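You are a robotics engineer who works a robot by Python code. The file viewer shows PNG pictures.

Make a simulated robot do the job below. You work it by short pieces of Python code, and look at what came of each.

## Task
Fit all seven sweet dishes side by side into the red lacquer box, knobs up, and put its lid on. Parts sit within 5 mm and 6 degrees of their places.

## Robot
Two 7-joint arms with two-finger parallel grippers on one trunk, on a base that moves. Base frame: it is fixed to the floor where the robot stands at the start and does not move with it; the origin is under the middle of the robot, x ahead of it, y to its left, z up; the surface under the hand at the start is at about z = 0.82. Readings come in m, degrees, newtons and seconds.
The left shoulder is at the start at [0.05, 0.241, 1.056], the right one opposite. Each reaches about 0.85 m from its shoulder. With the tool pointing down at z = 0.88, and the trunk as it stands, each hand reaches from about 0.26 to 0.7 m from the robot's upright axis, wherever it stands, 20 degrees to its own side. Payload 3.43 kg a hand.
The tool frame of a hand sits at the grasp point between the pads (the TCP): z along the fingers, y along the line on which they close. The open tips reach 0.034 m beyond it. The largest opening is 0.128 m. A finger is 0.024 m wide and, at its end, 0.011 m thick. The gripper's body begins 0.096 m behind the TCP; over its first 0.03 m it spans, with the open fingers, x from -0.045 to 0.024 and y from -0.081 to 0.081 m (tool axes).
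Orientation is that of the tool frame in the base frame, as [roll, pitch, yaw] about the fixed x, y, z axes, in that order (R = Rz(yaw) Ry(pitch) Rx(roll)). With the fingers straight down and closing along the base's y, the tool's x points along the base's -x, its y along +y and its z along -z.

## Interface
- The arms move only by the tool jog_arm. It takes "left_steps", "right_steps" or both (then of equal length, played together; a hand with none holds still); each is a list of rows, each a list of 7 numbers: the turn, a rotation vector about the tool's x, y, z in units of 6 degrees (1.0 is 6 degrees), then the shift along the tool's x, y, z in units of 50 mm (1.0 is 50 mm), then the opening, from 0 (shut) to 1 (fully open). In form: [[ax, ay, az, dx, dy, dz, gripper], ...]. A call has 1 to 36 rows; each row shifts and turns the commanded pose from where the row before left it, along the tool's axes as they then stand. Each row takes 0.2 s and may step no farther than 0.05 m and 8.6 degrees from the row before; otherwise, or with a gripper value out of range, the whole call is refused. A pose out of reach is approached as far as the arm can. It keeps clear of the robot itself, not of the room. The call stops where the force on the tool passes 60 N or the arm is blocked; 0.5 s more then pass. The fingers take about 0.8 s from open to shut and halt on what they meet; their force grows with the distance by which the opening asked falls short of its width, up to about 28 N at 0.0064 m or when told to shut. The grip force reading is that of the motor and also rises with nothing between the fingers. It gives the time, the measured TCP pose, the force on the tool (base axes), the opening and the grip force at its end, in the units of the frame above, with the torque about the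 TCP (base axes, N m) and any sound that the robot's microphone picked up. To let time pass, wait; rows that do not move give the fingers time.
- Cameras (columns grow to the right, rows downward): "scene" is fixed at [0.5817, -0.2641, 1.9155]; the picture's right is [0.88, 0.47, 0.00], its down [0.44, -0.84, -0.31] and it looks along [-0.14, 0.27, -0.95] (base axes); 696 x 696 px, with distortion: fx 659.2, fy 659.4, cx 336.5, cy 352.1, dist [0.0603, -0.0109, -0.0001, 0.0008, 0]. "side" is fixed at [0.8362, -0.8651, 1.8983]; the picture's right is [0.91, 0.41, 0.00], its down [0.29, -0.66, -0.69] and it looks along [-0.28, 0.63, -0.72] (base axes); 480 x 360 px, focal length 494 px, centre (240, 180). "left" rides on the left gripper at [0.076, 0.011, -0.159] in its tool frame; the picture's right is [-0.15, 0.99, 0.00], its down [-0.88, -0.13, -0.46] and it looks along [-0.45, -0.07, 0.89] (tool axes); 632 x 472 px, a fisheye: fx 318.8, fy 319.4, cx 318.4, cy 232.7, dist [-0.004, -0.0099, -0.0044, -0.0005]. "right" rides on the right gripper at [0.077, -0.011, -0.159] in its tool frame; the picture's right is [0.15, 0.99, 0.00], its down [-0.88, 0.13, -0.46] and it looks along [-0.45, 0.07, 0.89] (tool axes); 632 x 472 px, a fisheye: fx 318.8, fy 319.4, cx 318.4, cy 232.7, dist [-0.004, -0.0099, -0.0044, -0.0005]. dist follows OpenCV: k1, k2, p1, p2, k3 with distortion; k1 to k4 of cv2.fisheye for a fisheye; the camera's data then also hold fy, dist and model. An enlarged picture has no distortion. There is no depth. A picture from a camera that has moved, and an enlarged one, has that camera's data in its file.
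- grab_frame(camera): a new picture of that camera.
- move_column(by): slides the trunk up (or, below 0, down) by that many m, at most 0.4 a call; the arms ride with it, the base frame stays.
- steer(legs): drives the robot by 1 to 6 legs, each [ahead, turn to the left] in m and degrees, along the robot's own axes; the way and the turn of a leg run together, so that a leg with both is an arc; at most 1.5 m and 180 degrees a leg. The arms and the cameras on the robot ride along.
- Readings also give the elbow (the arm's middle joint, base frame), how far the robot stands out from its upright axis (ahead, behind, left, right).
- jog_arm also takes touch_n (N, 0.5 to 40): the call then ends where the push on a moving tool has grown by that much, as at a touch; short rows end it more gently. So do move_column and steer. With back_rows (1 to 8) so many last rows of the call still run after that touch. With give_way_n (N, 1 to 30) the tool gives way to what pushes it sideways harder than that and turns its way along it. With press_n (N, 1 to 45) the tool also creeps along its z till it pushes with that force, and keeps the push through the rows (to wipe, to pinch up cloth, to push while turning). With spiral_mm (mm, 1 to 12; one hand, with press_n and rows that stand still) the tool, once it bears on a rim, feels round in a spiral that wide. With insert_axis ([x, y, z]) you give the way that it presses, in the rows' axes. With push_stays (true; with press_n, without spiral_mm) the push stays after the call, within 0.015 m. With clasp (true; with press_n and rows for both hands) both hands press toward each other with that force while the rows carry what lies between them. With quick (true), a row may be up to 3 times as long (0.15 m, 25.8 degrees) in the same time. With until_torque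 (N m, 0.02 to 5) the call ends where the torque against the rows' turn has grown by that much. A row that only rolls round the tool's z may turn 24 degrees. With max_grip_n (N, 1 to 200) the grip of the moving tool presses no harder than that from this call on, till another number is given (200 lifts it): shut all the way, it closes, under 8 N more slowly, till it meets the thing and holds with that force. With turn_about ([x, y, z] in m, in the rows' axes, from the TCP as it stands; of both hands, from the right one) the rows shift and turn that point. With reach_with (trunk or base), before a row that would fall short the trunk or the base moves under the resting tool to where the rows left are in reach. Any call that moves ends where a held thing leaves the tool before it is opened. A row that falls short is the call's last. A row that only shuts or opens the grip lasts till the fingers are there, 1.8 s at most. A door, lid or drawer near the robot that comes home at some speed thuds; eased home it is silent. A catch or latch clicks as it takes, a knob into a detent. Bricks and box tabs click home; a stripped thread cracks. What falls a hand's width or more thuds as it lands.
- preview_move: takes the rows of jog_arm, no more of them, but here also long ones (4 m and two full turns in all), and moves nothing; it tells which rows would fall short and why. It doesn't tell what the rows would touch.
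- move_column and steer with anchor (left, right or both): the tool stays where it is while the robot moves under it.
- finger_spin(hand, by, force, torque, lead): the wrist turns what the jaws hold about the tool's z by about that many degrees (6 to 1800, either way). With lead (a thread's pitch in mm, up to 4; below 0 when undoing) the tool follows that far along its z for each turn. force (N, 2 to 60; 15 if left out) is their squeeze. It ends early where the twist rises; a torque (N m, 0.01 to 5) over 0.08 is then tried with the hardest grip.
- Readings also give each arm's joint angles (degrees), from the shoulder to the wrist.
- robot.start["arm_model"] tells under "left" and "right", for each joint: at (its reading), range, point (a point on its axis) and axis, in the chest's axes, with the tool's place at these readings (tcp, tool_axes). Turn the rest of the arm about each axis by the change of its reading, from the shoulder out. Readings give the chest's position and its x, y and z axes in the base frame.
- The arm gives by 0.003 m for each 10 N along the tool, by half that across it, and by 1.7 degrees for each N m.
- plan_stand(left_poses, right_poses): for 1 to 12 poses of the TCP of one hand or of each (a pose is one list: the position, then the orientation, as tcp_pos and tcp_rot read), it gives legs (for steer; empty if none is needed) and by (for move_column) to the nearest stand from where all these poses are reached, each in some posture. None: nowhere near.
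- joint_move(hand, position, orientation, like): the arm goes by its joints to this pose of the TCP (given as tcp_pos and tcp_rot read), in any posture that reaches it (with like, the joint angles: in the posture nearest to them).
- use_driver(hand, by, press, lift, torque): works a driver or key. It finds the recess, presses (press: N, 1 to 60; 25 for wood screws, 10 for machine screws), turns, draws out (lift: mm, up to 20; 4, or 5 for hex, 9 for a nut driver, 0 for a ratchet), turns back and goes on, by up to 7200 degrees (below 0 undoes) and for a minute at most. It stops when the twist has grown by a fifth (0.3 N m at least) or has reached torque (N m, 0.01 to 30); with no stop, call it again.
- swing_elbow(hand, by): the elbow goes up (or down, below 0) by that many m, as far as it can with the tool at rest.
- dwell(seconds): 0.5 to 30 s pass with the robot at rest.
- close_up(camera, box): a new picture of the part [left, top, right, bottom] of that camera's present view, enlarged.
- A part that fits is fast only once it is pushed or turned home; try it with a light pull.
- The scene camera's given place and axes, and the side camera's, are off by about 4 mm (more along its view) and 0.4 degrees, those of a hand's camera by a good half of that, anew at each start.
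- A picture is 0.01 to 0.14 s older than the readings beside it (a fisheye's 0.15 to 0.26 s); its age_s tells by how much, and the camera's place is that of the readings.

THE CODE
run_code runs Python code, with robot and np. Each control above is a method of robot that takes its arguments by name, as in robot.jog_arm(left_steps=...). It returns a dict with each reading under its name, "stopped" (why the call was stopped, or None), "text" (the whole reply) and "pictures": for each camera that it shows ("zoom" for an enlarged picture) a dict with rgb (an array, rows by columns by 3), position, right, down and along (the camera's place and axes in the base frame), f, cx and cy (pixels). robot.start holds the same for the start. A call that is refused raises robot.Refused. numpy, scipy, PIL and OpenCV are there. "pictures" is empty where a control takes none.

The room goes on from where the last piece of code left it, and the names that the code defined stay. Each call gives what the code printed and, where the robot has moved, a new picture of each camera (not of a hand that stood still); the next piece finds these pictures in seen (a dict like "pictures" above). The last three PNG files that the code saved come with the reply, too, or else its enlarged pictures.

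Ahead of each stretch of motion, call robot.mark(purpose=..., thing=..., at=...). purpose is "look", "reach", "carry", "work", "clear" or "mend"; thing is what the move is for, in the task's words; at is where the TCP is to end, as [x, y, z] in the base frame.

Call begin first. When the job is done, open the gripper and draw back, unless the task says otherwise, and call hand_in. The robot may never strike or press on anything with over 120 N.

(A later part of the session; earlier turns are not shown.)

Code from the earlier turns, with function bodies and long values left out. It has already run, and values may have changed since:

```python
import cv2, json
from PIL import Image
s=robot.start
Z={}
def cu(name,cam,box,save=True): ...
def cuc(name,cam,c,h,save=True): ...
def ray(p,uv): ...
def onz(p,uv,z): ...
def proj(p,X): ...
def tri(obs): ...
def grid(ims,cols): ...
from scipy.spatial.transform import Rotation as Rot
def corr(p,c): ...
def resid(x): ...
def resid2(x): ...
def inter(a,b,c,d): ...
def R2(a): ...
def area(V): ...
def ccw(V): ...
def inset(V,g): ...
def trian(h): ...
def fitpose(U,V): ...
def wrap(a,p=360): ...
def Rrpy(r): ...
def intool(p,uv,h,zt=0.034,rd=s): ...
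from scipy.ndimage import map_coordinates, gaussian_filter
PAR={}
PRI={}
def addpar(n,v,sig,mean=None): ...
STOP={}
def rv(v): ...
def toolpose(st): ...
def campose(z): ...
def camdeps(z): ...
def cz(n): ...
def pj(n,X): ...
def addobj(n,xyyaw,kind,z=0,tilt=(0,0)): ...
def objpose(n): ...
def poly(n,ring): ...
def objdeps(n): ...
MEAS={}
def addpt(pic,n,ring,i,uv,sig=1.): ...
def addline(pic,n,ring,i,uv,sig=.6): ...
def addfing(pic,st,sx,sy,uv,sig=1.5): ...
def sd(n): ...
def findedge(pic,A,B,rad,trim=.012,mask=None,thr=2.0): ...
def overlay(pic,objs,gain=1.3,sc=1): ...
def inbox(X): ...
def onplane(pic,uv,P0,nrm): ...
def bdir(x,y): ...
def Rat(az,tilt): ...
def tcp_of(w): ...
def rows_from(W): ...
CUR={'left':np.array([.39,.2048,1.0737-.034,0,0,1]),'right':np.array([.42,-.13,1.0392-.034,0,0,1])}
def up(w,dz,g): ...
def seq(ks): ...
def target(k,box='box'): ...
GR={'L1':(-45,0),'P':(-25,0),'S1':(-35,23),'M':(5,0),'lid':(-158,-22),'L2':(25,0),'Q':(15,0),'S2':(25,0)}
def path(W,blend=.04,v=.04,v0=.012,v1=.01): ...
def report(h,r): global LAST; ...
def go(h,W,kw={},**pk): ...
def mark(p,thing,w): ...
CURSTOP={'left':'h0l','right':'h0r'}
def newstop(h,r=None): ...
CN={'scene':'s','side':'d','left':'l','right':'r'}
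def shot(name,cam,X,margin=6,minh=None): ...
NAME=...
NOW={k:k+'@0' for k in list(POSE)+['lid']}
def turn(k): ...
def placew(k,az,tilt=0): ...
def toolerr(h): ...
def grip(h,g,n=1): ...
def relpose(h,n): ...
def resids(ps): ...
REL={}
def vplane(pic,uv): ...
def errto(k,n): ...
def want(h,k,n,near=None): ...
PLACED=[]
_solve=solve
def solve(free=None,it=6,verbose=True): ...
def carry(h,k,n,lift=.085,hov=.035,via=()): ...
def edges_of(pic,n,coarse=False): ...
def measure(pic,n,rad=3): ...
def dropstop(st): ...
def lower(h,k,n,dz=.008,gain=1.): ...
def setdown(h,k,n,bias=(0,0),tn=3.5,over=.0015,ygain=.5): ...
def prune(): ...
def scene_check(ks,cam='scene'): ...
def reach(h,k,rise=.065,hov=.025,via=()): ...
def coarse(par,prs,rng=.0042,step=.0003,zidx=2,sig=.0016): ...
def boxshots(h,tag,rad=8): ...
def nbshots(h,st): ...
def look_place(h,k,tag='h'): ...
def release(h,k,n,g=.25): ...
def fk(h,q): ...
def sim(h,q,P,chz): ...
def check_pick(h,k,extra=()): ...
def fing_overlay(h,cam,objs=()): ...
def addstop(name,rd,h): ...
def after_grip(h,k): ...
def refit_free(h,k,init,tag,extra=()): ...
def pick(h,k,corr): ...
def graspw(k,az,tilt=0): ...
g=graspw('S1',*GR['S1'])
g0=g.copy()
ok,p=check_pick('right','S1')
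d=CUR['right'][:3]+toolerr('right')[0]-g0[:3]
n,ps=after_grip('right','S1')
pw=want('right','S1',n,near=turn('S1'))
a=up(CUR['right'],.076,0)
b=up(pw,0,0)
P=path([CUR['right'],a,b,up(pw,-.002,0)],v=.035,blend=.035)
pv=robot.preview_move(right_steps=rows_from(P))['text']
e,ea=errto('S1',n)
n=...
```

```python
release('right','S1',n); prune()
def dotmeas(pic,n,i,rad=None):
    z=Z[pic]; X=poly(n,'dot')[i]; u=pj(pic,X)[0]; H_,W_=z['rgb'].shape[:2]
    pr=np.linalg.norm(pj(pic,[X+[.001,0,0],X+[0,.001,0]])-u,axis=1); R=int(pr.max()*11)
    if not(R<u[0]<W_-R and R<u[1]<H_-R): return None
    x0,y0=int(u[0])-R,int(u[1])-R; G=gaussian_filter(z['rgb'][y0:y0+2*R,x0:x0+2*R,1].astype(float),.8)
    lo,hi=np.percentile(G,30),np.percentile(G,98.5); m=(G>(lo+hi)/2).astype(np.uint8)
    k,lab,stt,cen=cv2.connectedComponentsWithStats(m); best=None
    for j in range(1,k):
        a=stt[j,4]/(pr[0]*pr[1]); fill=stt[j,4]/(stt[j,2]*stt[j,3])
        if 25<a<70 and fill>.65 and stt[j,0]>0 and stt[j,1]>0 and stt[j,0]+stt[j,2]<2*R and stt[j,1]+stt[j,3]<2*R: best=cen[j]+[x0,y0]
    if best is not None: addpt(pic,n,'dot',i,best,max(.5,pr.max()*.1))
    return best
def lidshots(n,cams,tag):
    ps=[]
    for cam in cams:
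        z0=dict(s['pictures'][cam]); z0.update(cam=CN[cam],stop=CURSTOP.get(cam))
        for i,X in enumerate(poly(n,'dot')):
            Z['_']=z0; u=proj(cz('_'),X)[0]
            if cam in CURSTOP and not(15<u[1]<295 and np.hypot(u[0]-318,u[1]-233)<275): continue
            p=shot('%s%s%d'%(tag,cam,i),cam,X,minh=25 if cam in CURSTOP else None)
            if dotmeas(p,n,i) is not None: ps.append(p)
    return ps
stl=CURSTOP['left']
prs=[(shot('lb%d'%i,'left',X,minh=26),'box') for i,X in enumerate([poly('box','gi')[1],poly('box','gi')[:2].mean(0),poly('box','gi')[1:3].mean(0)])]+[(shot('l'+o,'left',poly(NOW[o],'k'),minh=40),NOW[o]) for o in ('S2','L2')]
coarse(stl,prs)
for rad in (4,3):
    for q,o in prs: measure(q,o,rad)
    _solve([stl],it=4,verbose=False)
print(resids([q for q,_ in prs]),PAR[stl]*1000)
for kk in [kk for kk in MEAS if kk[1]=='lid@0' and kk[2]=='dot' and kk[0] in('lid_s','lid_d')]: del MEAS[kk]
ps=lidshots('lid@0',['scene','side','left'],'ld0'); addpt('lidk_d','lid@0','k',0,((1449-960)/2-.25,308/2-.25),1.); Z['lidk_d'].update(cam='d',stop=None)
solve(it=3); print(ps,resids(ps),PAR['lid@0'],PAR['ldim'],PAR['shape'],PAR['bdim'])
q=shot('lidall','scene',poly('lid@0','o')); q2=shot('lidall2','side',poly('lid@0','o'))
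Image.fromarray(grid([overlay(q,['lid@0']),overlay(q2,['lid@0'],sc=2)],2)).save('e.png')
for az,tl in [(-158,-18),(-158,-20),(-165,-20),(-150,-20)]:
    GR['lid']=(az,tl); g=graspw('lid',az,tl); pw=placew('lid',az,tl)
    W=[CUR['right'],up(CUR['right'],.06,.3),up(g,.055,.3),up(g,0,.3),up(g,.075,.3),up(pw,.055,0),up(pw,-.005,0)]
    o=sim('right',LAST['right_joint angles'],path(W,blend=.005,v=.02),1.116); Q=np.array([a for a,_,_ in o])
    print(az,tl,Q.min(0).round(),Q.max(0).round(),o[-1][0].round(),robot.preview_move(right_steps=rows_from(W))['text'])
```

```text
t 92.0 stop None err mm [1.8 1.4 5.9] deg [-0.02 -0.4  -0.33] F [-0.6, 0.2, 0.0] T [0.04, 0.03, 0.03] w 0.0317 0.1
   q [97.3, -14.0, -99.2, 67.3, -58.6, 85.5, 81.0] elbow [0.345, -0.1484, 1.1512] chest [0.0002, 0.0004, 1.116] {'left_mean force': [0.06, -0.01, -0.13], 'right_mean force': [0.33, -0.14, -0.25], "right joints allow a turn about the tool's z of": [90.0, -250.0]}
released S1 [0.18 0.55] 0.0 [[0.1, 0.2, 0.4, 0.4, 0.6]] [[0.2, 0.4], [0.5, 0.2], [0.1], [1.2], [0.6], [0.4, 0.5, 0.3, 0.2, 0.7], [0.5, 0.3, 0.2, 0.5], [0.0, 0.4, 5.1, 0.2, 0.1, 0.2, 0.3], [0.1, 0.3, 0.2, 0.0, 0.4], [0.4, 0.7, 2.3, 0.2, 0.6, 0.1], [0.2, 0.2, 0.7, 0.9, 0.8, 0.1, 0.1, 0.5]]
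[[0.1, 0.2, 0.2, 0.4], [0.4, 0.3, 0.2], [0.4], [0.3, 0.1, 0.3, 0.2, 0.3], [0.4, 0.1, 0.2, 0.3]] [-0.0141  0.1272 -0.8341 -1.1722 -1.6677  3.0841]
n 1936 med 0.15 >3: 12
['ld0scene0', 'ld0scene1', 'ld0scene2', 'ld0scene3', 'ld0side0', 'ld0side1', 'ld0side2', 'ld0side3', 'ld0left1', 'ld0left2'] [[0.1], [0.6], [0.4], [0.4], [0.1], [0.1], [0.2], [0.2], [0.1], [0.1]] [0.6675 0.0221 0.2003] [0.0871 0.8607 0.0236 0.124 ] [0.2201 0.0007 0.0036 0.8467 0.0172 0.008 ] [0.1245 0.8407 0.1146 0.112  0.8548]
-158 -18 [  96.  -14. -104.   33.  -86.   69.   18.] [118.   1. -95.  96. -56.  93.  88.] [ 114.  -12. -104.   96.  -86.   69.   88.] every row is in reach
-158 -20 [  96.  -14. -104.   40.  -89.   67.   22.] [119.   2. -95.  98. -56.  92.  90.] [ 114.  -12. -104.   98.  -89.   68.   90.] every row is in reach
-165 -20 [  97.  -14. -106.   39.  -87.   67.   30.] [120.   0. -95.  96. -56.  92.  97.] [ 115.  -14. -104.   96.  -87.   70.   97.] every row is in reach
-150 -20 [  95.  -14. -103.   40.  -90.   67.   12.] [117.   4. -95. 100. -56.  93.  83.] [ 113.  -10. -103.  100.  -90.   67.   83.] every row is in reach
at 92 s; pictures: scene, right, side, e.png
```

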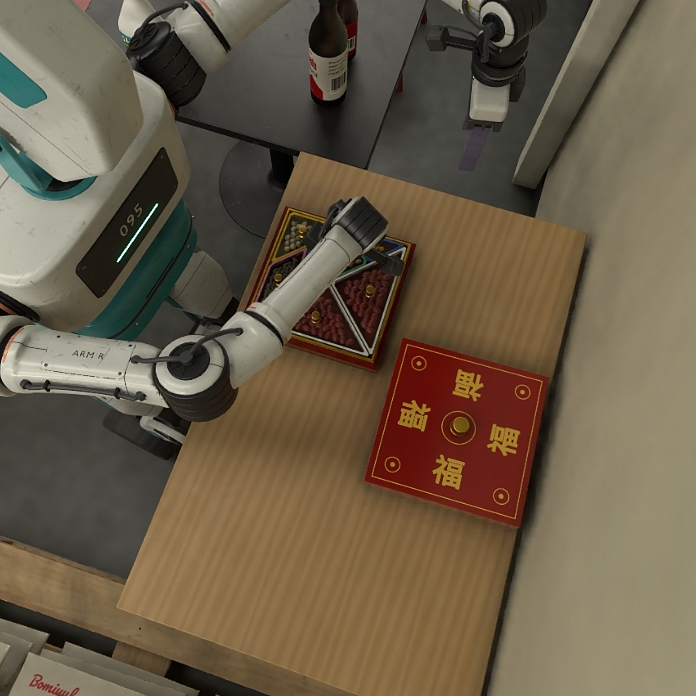

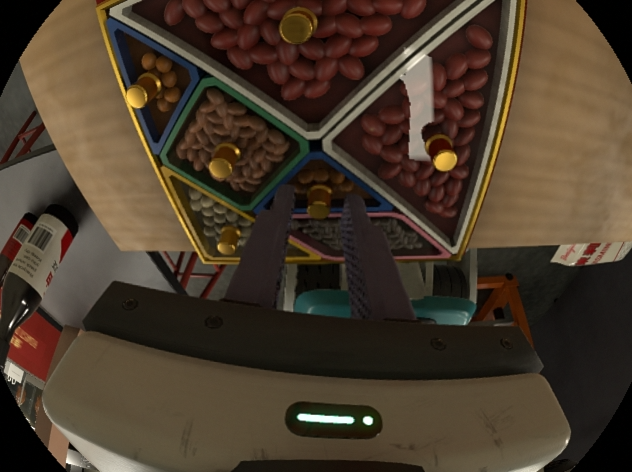

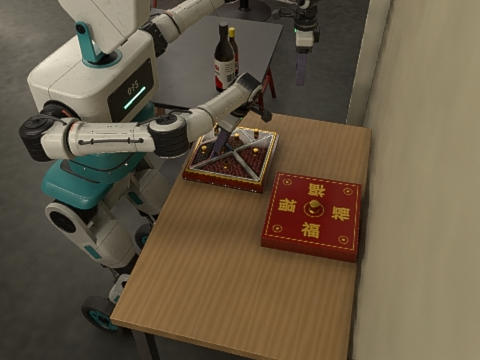

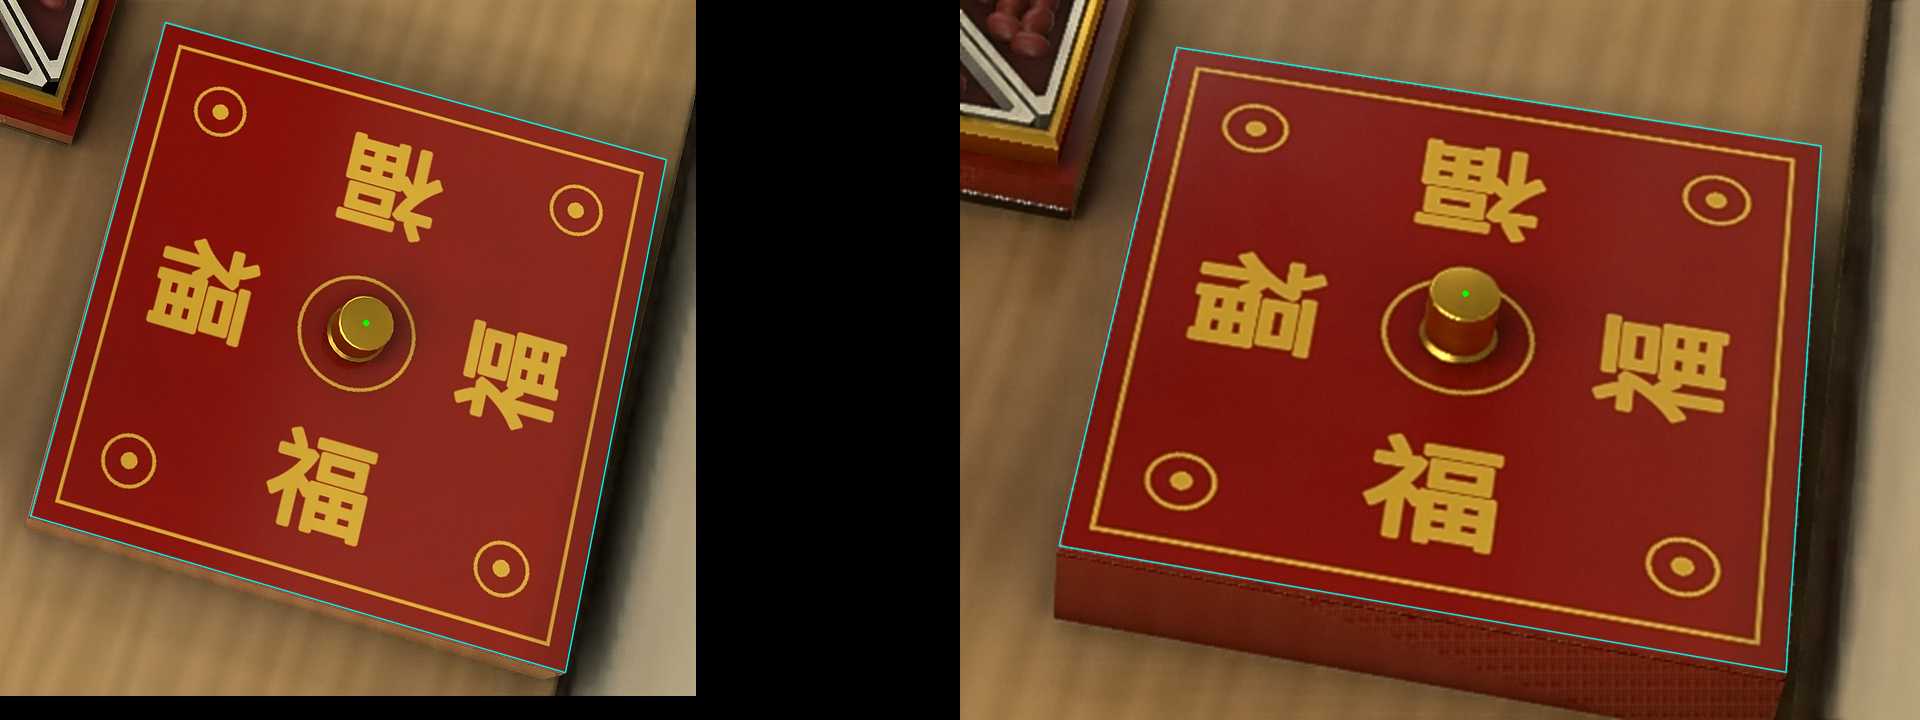

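```python
GR['lid']=(-160,-18.5)
r=reach('right','lid',rise=.06,hov=.026)
st=newstop('right'); ps=lidshots('lid@0',['right'],'ldh'); _solve([st]); print(ps,resids(ps),toolerr('right'),sd(st))
print('flush check:')
for k in PLACED:
    m=k+'@fin'; t,_=objpose(NOW[k]); addobj(m,PAR[NOW[k]],'free',t[2]); PRI[m][1][3:]=[.003,.02,.02]
    qs=[shot(m+c,c,poly(m,'o')) for c in ('scene','side')]
    for rad in (2.5,2):
        for q in qs: measure(q,m,rad)
        _solve([m],verbose=False)
    e,ea=errto(k,m); print(k,(R2(-PAR['box'][2])@e[:2]*1000).round(2),'z',round(e[2]*1000,2),'yaw',round(ea,2),'tilt',np.degrees(PAR[m][4:]).round(2))
prune()
q=shot('ball','scene',poly('box','red')); q2=shot('ball2','side',poly('box','red'))
Image.fromarray(grid([overlay(q,['box']),cv2.resize(Z[q2]['rgb'],None,fx=2,fy=2)],2)).save('e.png')
```

```text
t 95.2 stop None err mm [ 0.3 -1.3  7.2] deg [ 0.28 -0.22 -0.14] F [0.9, -0.2, 0.1] T [-0.01, 0.03, 0.02] w 0.0503 0.1
   q [98.4, -5.4, -102.2, 37.3, -81.8, 71.5, 23.1] elbow [0.3529, -0.1921, 1.1575] chest [0.0002, 0.0003, 1.116] {"right joints allow a turn about the tool's z of": [150.0, -190.0]}
n 6 med 0.16 >3: 0
['ldhright0', 'ldhright1', 'ldhright2'] [[0.2], [0.3], [0.1]] (array([-0.0001, -0.0013,  0.0056]), array([ 0.2498, -0.1787, -0.1009])) [0.0002 0.0002 0.0001 0.0016 0.0015 0.0005]
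flush check:
L1 [0.06 0.3 ] z 0.1 yaw -0.07 tilt [-0.01 -0.02]
L2 [0.44 0.85] z 0.36 yaw 0.03 tilt [ 0.03 -0.08]
Q [-0.19  0.07] z -0.3 yaw -0.32 tilt [-0.04 -0.  ]
S2 [-0.6   0.37] z -0.13 yaw 0.06 tilt [-0.08 -0.  ]
M [ 0.42 -0.15] z -0.1 yaw -0.09 tilt [ 0.58 -0.24]
P [-0.44  0.66] z -0.68 yaw -0.03 tilt [-0.    0.15]
S1 [-0.04  1.93] z -1.9 yaw -0.14 tilt [1.31 1.12]
at 95 s; pictures: scene, right, side, e.png
```

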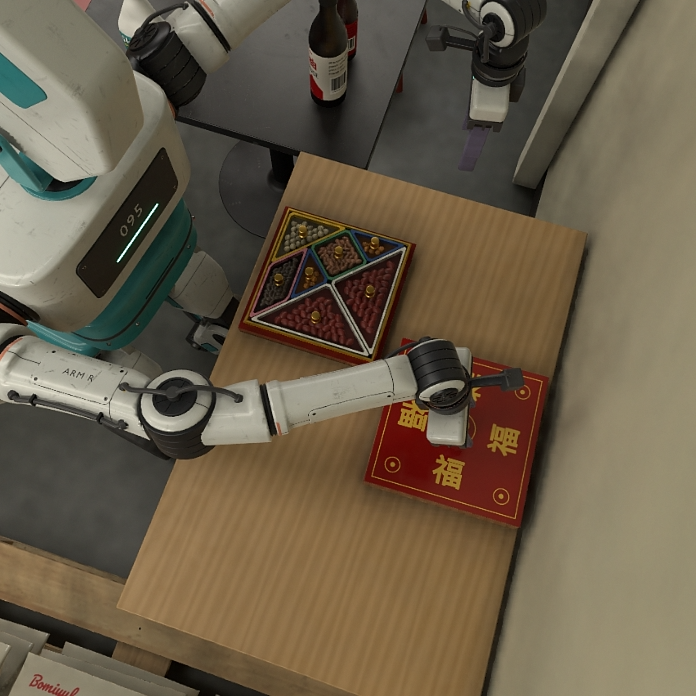

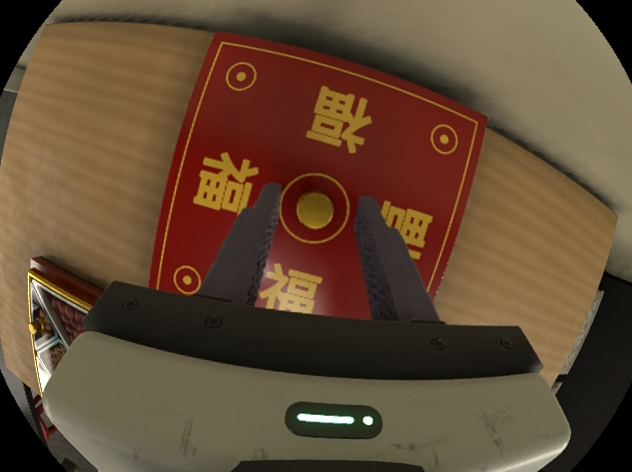

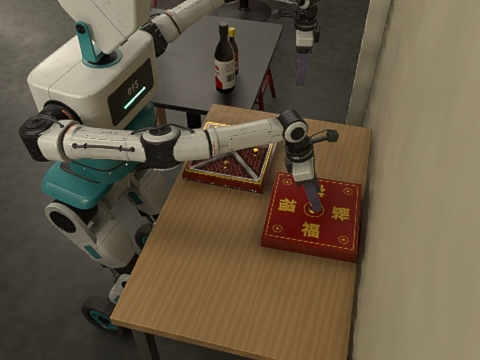

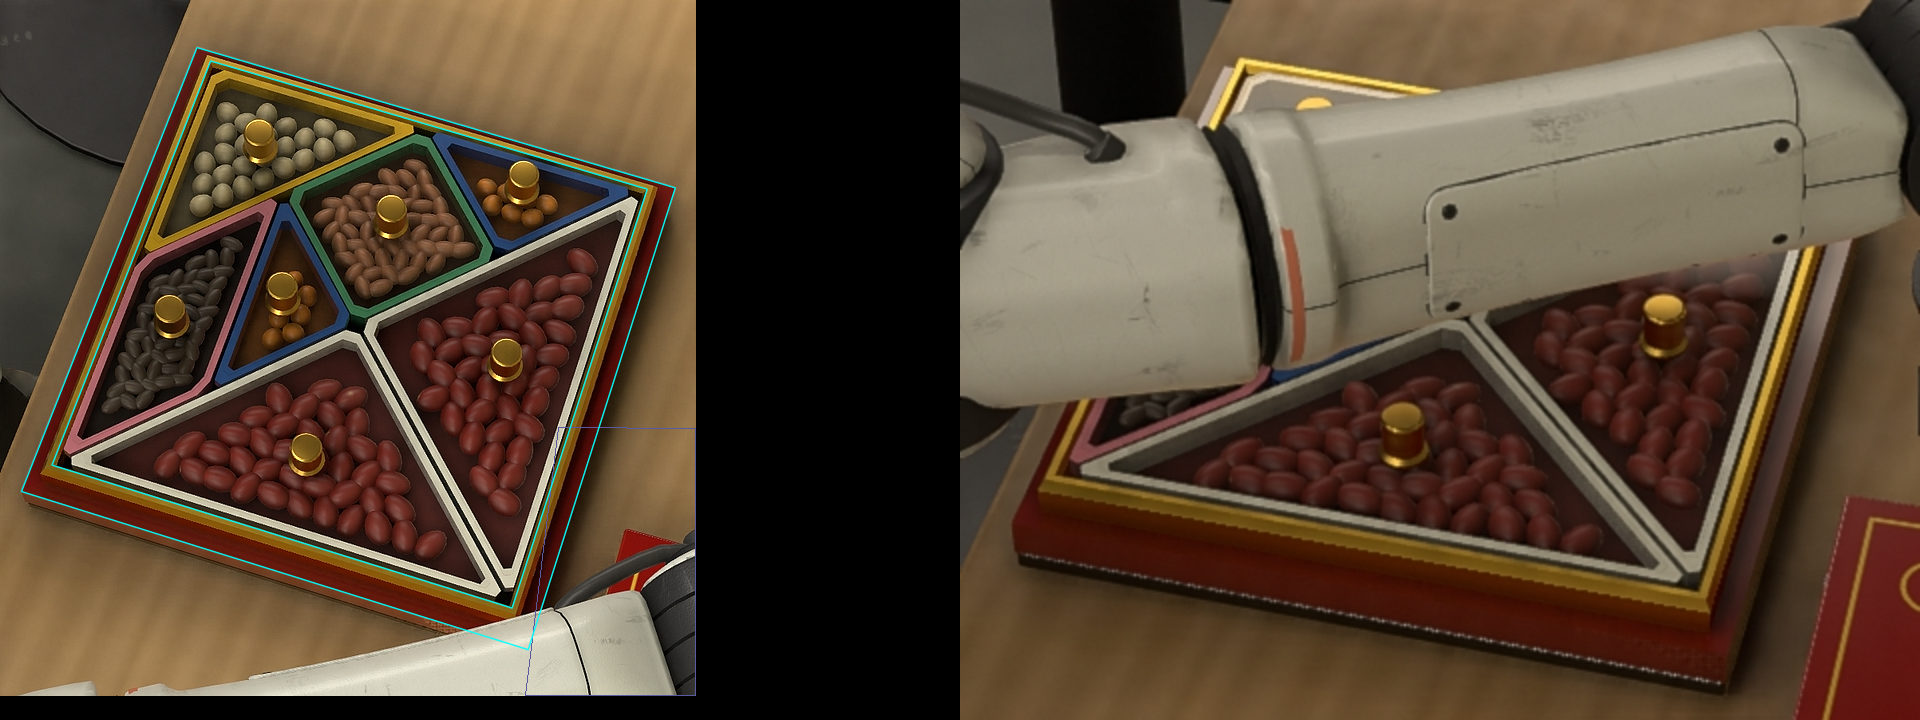

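```python
scene_check(['S1','P'])
CUR['right'][2]+=.0048
g=graspw('lid',*GR['lid']); mark('reach',NAME['lid'],g); g0=g.copy(); g[:3]-=[0,-.001,0]
r=go('right',[up(g,0,.4)],v0=.008,v1=.004)
st=newstop('right'); ps=lidshots('lid@0',['right'],'ldg'); _solve([st]); d=CUR['right'][:3]+toolerr('right')[0]-g0[:3]; print(resids(ps),'vs wanted',d*1000)
assert len(ps)>=2 and abs(d[2])<.002 and np.abs(d[:2]).max()<.002
r=grip('right',0); st0=st; st=newstop('right'); PAR[st][:3]=toolpose(st0)[0]-STOP[st][0]
n='lid@g'; addobj(n,PAR['lid@0'],'free',PAR['ldim'][1]); PRI[n][1][3:]=[.001,.003,.003]
ps=lidshots(n,['right','scene','side','left'],'ldg2'); _solve([n,st]); print(resids(ps),PAR[n],PAR['lid@0']); REL['right']=relpose('right',n); print(REL['right'][0])
Image.fromarray(fing_overlay('right','side')).save('e.png')
```

```text
S1 [[4.4, 0.6, 0.2]]; P [[0.4, 0.2, 0.8, 1.0, 0.6]]; 
t 96.4 stop None err mm [ 1.4 -2.4  1.5] deg [ 0.16 -0.16 -0.27] F [-0.2, 0.4, -0.3] T [0.0, -0.03, -0.01] w 0.0503 0.1
   q [95.6, -5.4, -103.3, 37.7, -83.0, 68.7, 23.8] elbow [0.3565, -0.1928, 1.1432] chest [0.0002, 0.0004, 1.116] {"right joints allow a turn about the tool's z of": [150.0, -190.0]}
n 4 med 0.07 >3: 0
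[[0.1], [0.1]] vs wanted [ 1.1089 -0.7554  2.4278]
Traceback (most recent call last):
  File "code57", line 7, in <module>
    assert len(ps)>=2 and abs(d[2])<.002 and np.abs(d[:2]).max()<.002
           ^^^^^^^^^^^^^^^^^^^^^^^^^^^^^^^^^^^^^^^^^^^^^^^^^^^^^^^^^^
AssertionError
at 96 s; pictures: scene, right, side, 518_zoom.png, 519_zoom.png, 520_zoom.png
```

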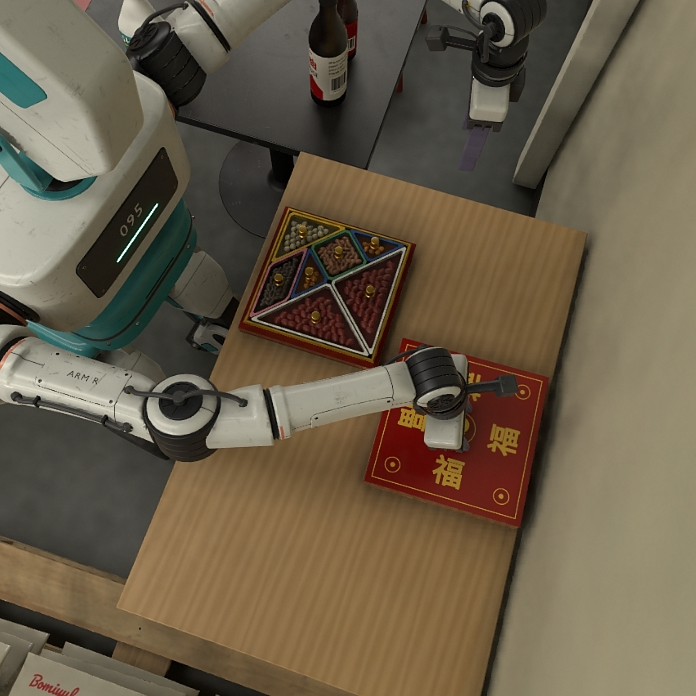

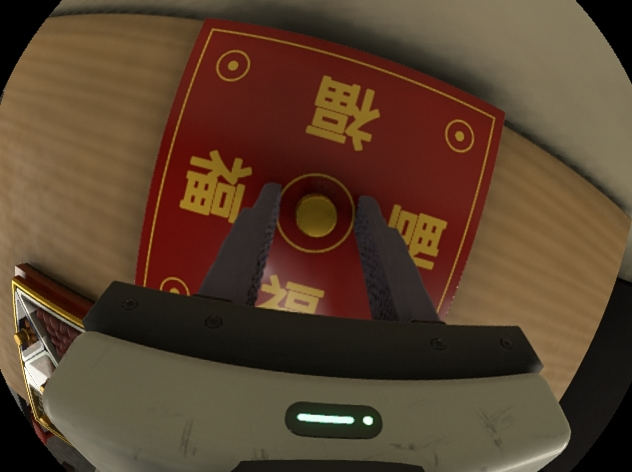

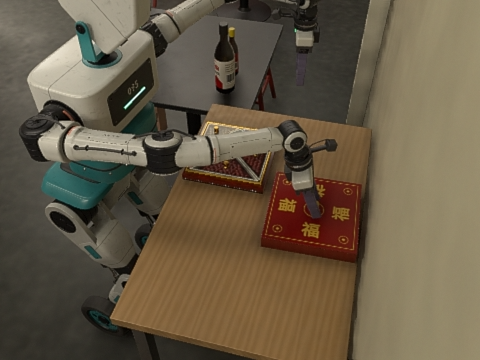

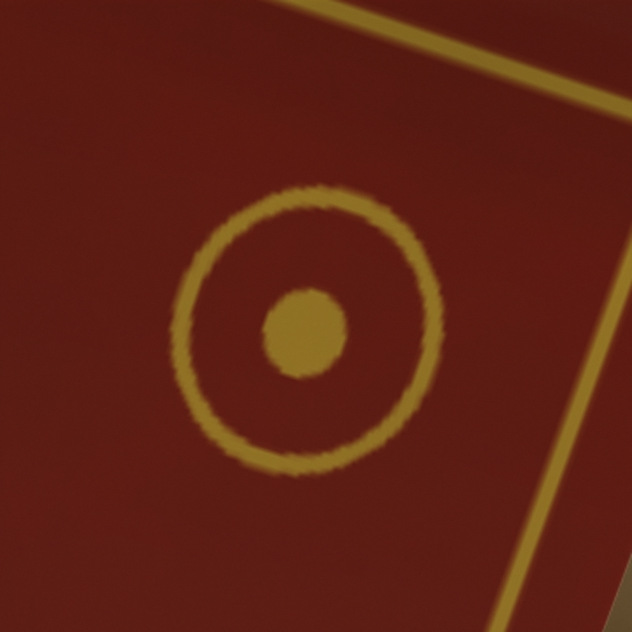

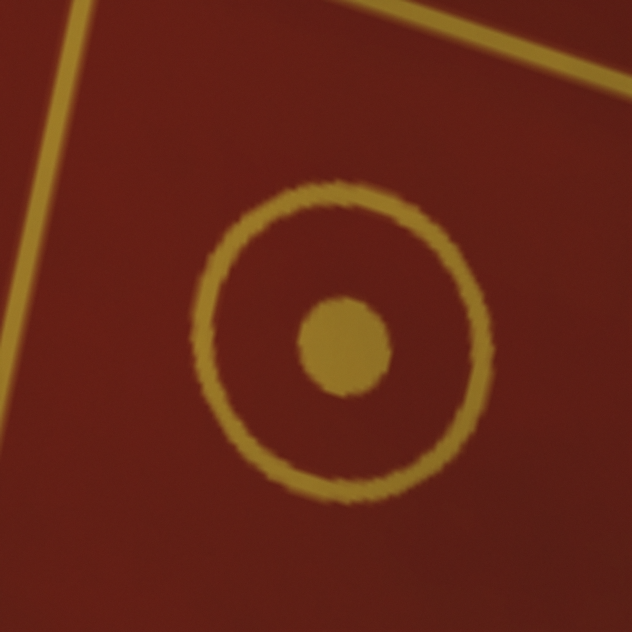

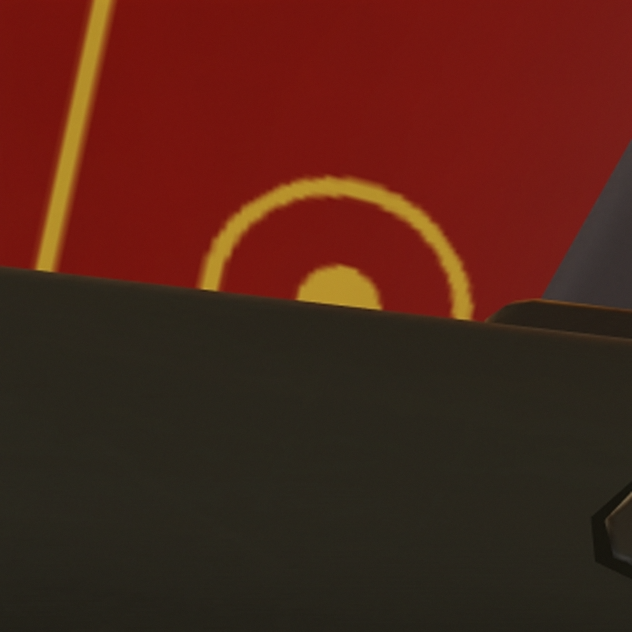

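```python
w=up(CUR['right'],-.0015,.33); w[1]+=.0006
r=robot.jog_arm(right_steps=rows_from([CUR['right'],w])+[[0,0,0,0,0,0,0]]); CUR['right']=np.r_[w[:5],0]; report('right',r)
assert .021<r['right_gripper_width']<.027
st=newstop('right')
n='lid@g'; addobj(n,PAR['lid@0'],'free',PAR['ldim'][1]); PRI[n][1][3:]=[.001,.003,.003]
ps=lidshots(n,['right','scene','side','left'],'ldg2'); _solve([n,st]); print(resids(ps),PAR[n],PAR['lid@0']); REL['right']=relpose('right',n); print(REL['right'][0])
def look_lid(tag):
    st=newstop('right'); t,R=toolpose(st); to,Ro=t+R@REL['right'][0],R@REL['right'][1]
    yaw=np.arctan2(Ro[1,0],Ro[0,0]); tl=Rot.from_matrix(Ro@rv([0,0,-yaw])).as_rotvec(); n='lid@'+tag
    addobj(n,[to[0],to[1],yaw],'free',to[2],tl[:2])
    ps=lidshots(n,['right','scene','side','left'],tag); _solve([n,st],verbose=False); print(ps,resids(ps))
    d=Rot.from_matrix(relpose('right',n)[1]@REL['right'][1].T).as_rotvec(); print('slip',((relpose('right',n)[0]-REL['right'][0])*1000).round(2),np.degrees(d).round(2)); REL['right']=relpose('right',n)
    e,ea=errto('lid',n); print('err (box axes) mm',(R2(-PAR[NOW['box']][2])@e[:2]*1000).round(2),'z',(e[2]*1000).round(2),'yaw',round(ea,2),'tilt',np.degrees(PAR[n][4:]).round(2),'sd',(sd(n)*1000).round(2),'tiperr',(toolerr('right')[0]*1000).round(1))
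    X=np.r_[poly(n,'o'),poly('box','red')]; q=shot(tag+'a','scene',X); q2=shot(tag+'b','side',X)
    Image.fromarray(grid([overlay(q,[n,'box']),overlay(q2,[n],sc=2)],2)).save('e.png')
    return n
pw=want('right','lid',n,near=turn('lid')); mark('carry',NAME['lid'],pw)
a=up(CUR['right'],.078,0); b=up(pw,0,0); b[2]=a[2]
r=go('right',[a,b,up(pw,.021,0)],v=.03,blend=.024,v0=.009,v1=.007)
n=look_lid('h1')
```

```text
t 97.3 stop None err mm [ 0.8 -1.3  2.4] deg [ 0.16 -0.16 -0.27] F [0.7, -0.6, -0.1] T [0.02, -0.01, -0.01] w 0.0252 28.1
   q [95.5, -5.5, -103.3, 37.8, -83.1, 68.6, 24.0] elbow [0.3562, -0.1928, 1.1365] chest [0.0002, 0.0004, 1.116] {"right joints allow a turn about the tool's z of": [150.0, -190.0]}
n 22 med 0.12 >3: 0
[[0.1], [0.1], [0.3], [0.4], [0.3], [0.1], [0.0], [0.9], [0.2], [0.2], [0.1]] [ 0.6675  0.0221  0.2001  0.8607 -0.0005  0.    ] [0.6675 0.0221 0.2003]
[-0.0074  0.      0.0388]
t 101.4 stop None err mm [ 2.1 -1.6  0.7] deg [ 0.3  -0.32 -0.01] F [-0.5, -0.1, -2.6] T [0.01, 0.01, 0.01] w 0.0252 28.0
   q [116.2, -11.4, -100.8, 95.5, -84.6, 71.1, 88.7] elbow [0.3215, -0.1587, 1.2453] chest [0.0003, 0.0005, 1.1162] {"right joints allow a turn about the tool's z of": [80.0, -260.0]}
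['h1right0', 'h1right1', 'h1scene0', 'h1scene1', 'h1scene3', 'h1side0', 'h1side1', 'h1side3', 'h1left1'] [[0.1], [0.0], [0.6], [0.2], [0.9], [0.7], [0.6], [0.4], [0.5]]
slip [ 0.03 -0.09 -0.  ] [-0.06 -0.05  0.02]
err (box axes) mm [ 0.89 -0.5 ] z 20.7 yaw 0.18 tilt [ 0.09 -0.12] sd [0.07 0.09 0.7  0.19 1.73 2.55] tiperr [ 0.9 -0.4 -0.3]
at 101 s; pictures: scene, right, side, e.png
```

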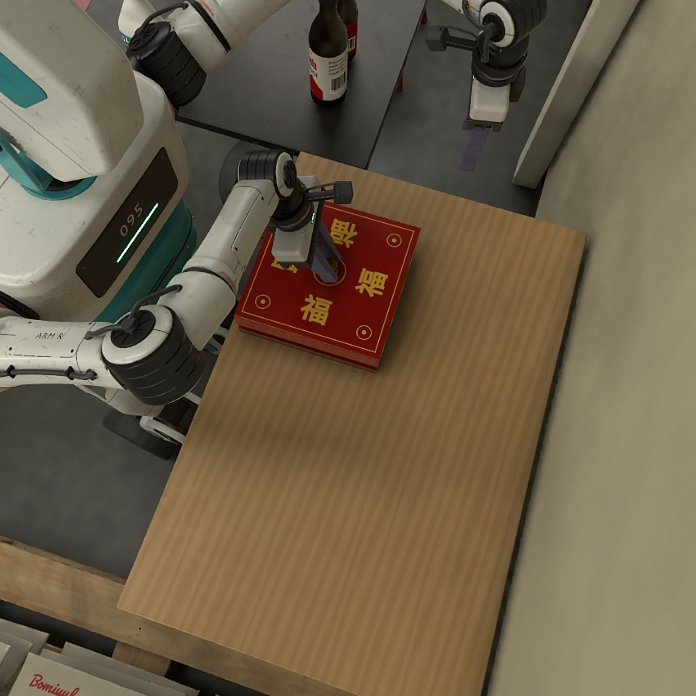

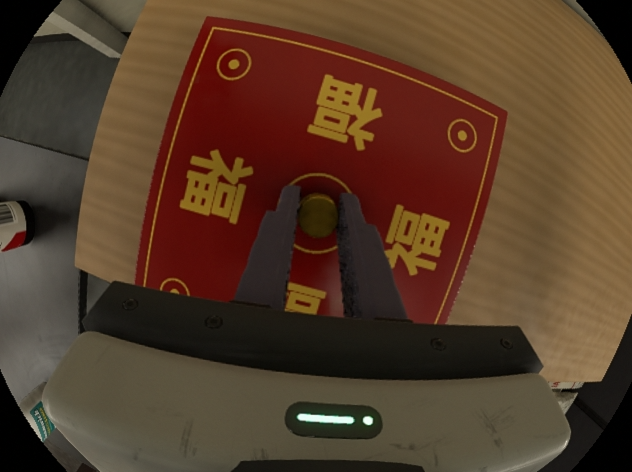

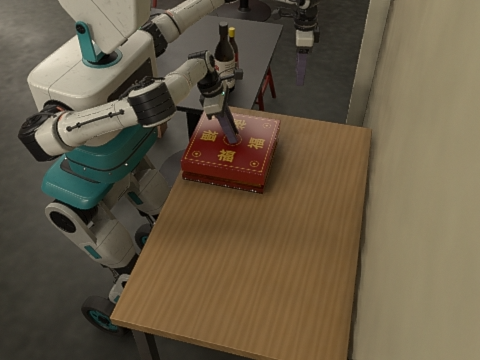

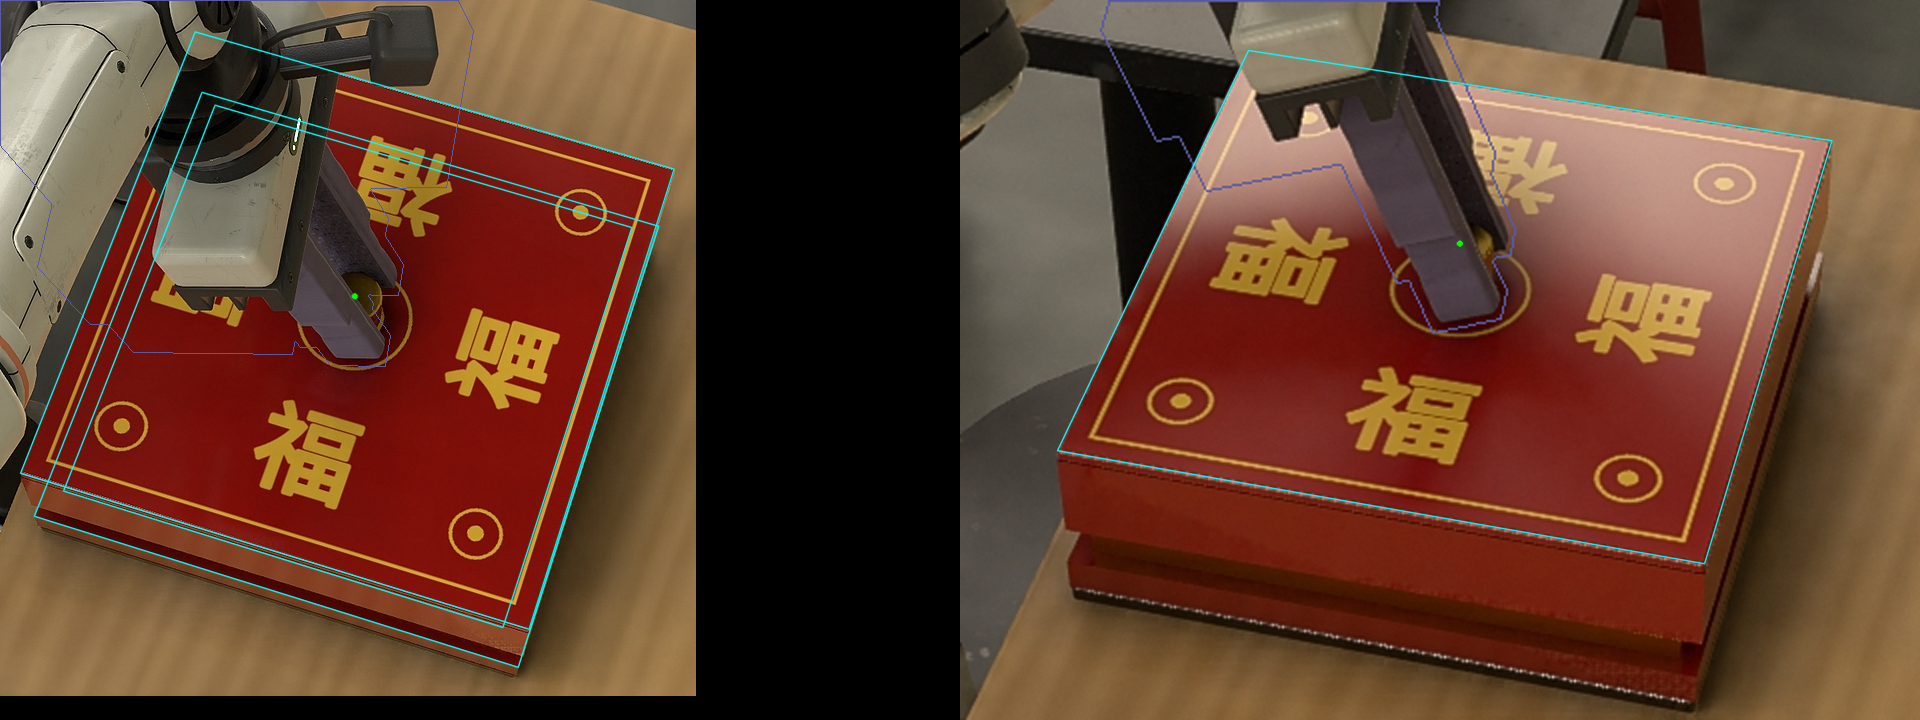

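```python
te=toolerr('right')[0]
w=want('right','lid',n); w[3]=CUR['right'][3]+.5*(w[3]-CUR['right'][3]); w[:2]=CUR['right'][:2]+.9*(w[:2]-CUR['right'][:2])
r=go('right',[up(w,.015,0),up(w,-.004,0)],kw=dict(touch_n=10),v=.004,v0=.003,v1=.001,blend=.003)
if r['stopped']: CUR['right'][2]=r['right_tcp_pos'][2]+.034*Rat(*CUR['right'][3:5])[2,2]
n=look_lid('h2')
if r['stopped']: CUR['right'][2]+=toolerr('right')[0][2]
print(r['text'])
```

```text
t 103.6 stop stopped in row 8 (right hand): the force on the tool changed by as much as was asked; the commanded pose now lies on the row's line, as far along as the tool got err mm [1.1 1.1 6.1] deg [ 0.27 -0.23 -0.23] F [-0.3, 0.1, -1.2] T [-0.08, -0.13, -0.03] w 0.0252 28.3
   q [114.7, -12.4, -102.8, 95.6, -86.4, 69.7, 90.3] elbow [0.3223, -0.1534, 1.2364] chest [0.0003, 0.0004, 1.1161] {"right joints allow a turn about the tool's z of": [80.0, -260.0], 'stopped in row 8 (right hand)': "the force on the tool changed by as much as was asked; the commanded pose now lies on the row's line, as far along as the tool got"}
['h2right0', 'h2right1', 'h2scene0', 'h2scene1', 'h2scene3', 'h2side0', 'h2side1', 'h2side3', 'h2left1'] [[0.1], [0.1], [0.8], [0.4], [1.1], [0.6], [0.5], [0.5], [0.6]]
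slip [ 0.01  0.03 -0.08] [-0.02 -0.04  0.07]
err (box axes) mm [0.45 0.26] z 2.14 yaw -0.22 tilt [0.02 0.  ] sd [0.07 0.09 0.7  0.2  1.78 2.61] tiperr [ 1.3 -0.1 -0.3]
time: 103.6
left_tcp_pos: [0.4793, 0.4107, 1.0285]
left_tcp_rot: [179.8, -0.2, -160.1]
left_ft_force: [-0.1, 0.1, -0.7]
left_ft_torque: [0.0, 0.01, 0.04]
left_gripper_width: 0.0637
left_finger_force: 0.1
left_joint angles: [122.3, 59.7, -109.3, 82.4, -75.6, 101.2, -138.6]
left_elbow: [0.2004, 0.4994, 1.2026]
right_tcp_pos: [0.3574, 0.1535, 0.9225]
right_tcp_rot: [-179.8, -18.8, 17.8]
right_ft_force: [-0.3, 0.1, -1.2]
right_ft_torque: [-0.08, -0.13, -0.03]
right_gripper_width: 0.0252
right_finger_force: 28.3
right_joint angles: [114.7, -12.4, -102.8, 95.6, -86.4, 69.7, 90.3]
right_elbow: [0.3223, -0.1534, 1.2364]
right joints allow a turn about the tool's z of: [80.0, -260.0]
trunk travel left (down, up): [-0.287, 0.114]
robot x, y, heading: [0.0009, 0.002, 0.3]
stands out: [0.528, 0.28, 0.563, 0.301]
chest position: [0.0003, 0.0004, 1.1161]
chest axes: [[1.0, 0.0, -0.0001], [0.0, 1.0, 0.0], [0.0001, 0.0, 1.0]]
stopped in row 8 (right hand): the force on the tool changed by as much as was asked; the commanded pose now lies on the row's line, as far along as the tool got
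at 104 s; pictures: scene, right, side, e.png
```

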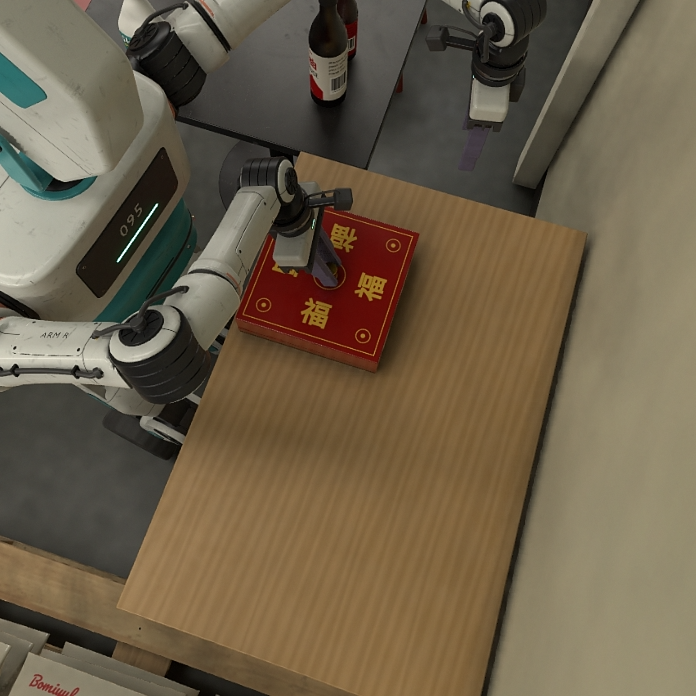

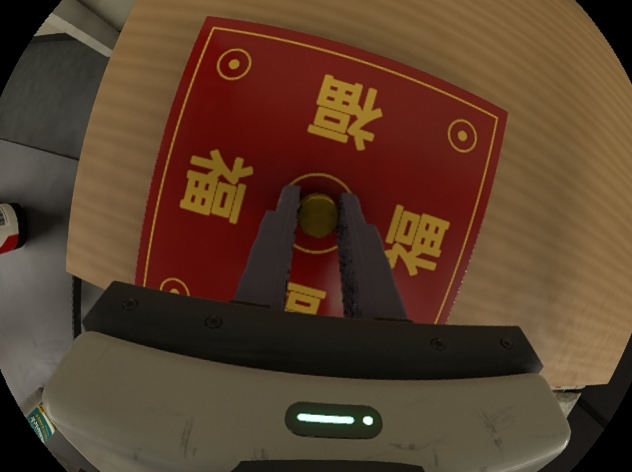

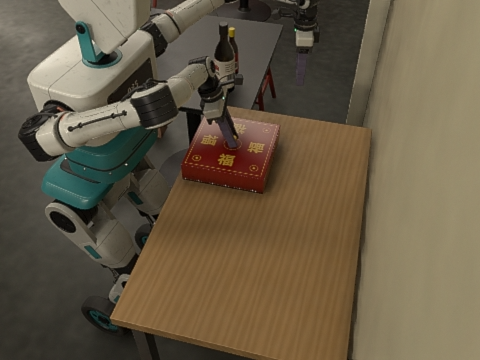

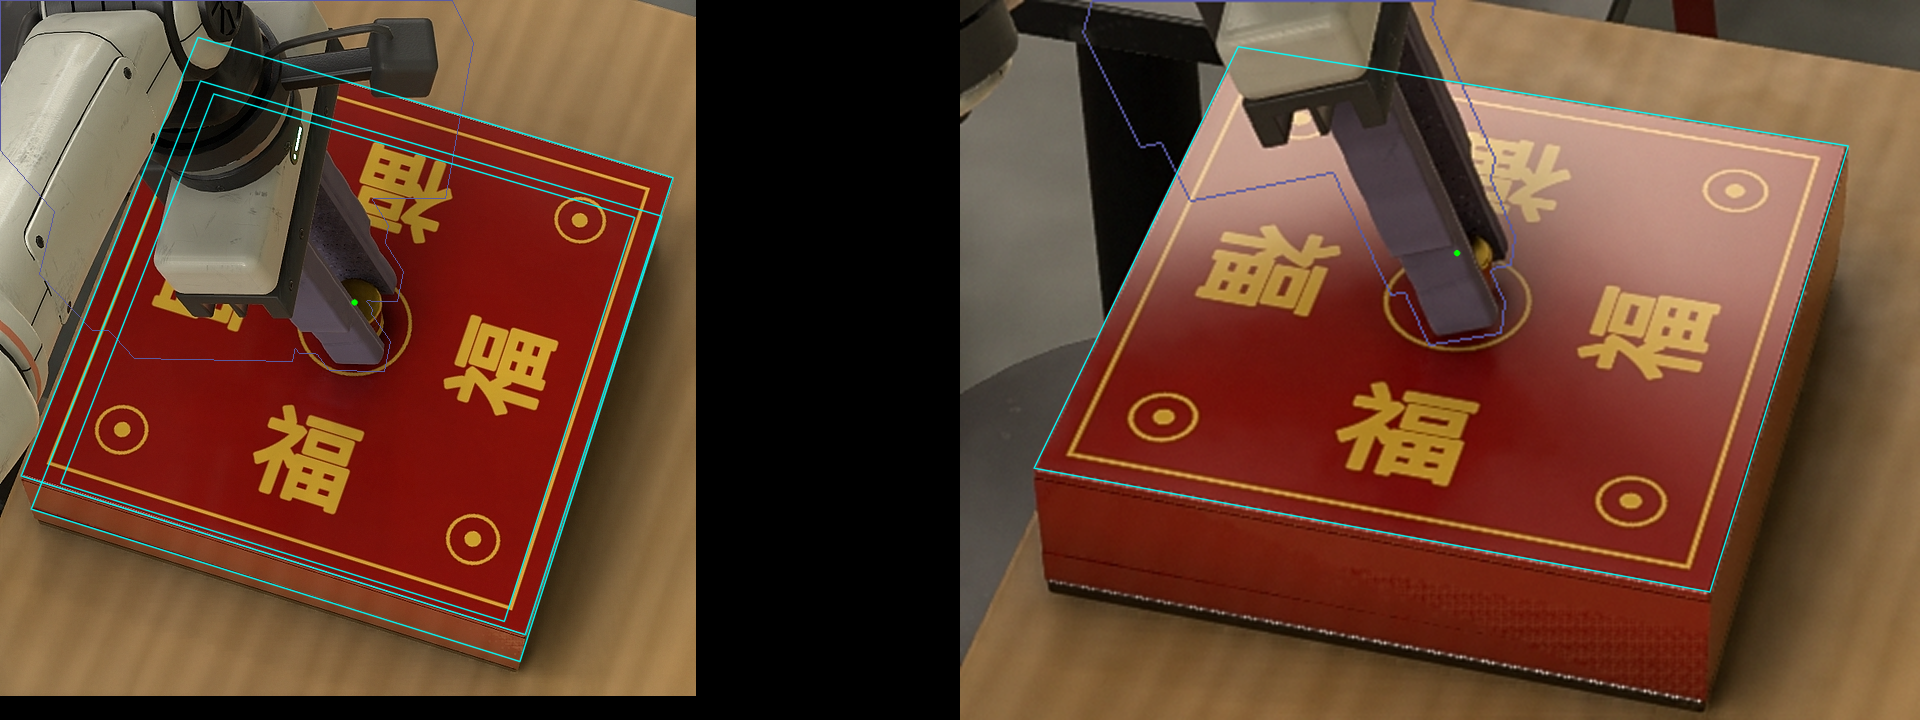

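```python
V=poly('box','red'); ims=[]
for cam,X in (('side',V[0]),('side',V[3]),('left',V[1]),('left',V[1]*.6+V[2]*.4)):
    q=shot('seam',cam,X,minh=30); im=np.clip(Z[q]['rgb']*1.7,0,255).astype(np.uint8); sc=2 if cam=='side' else 1.2
    im=cv2.resize(im,None,fx=sc,fy=sc,interpolation=cv2.INTER_CUBIC); cv2.circle(im,tuple(int(v) for v in (pj(q,X)[0]+.5)*sc),3,(0,255,255),1); ims.append(im)
Image.fromarray(grid(ims,2)).save('e.png')
```

```text
at 104 s; pictures: e.png
```

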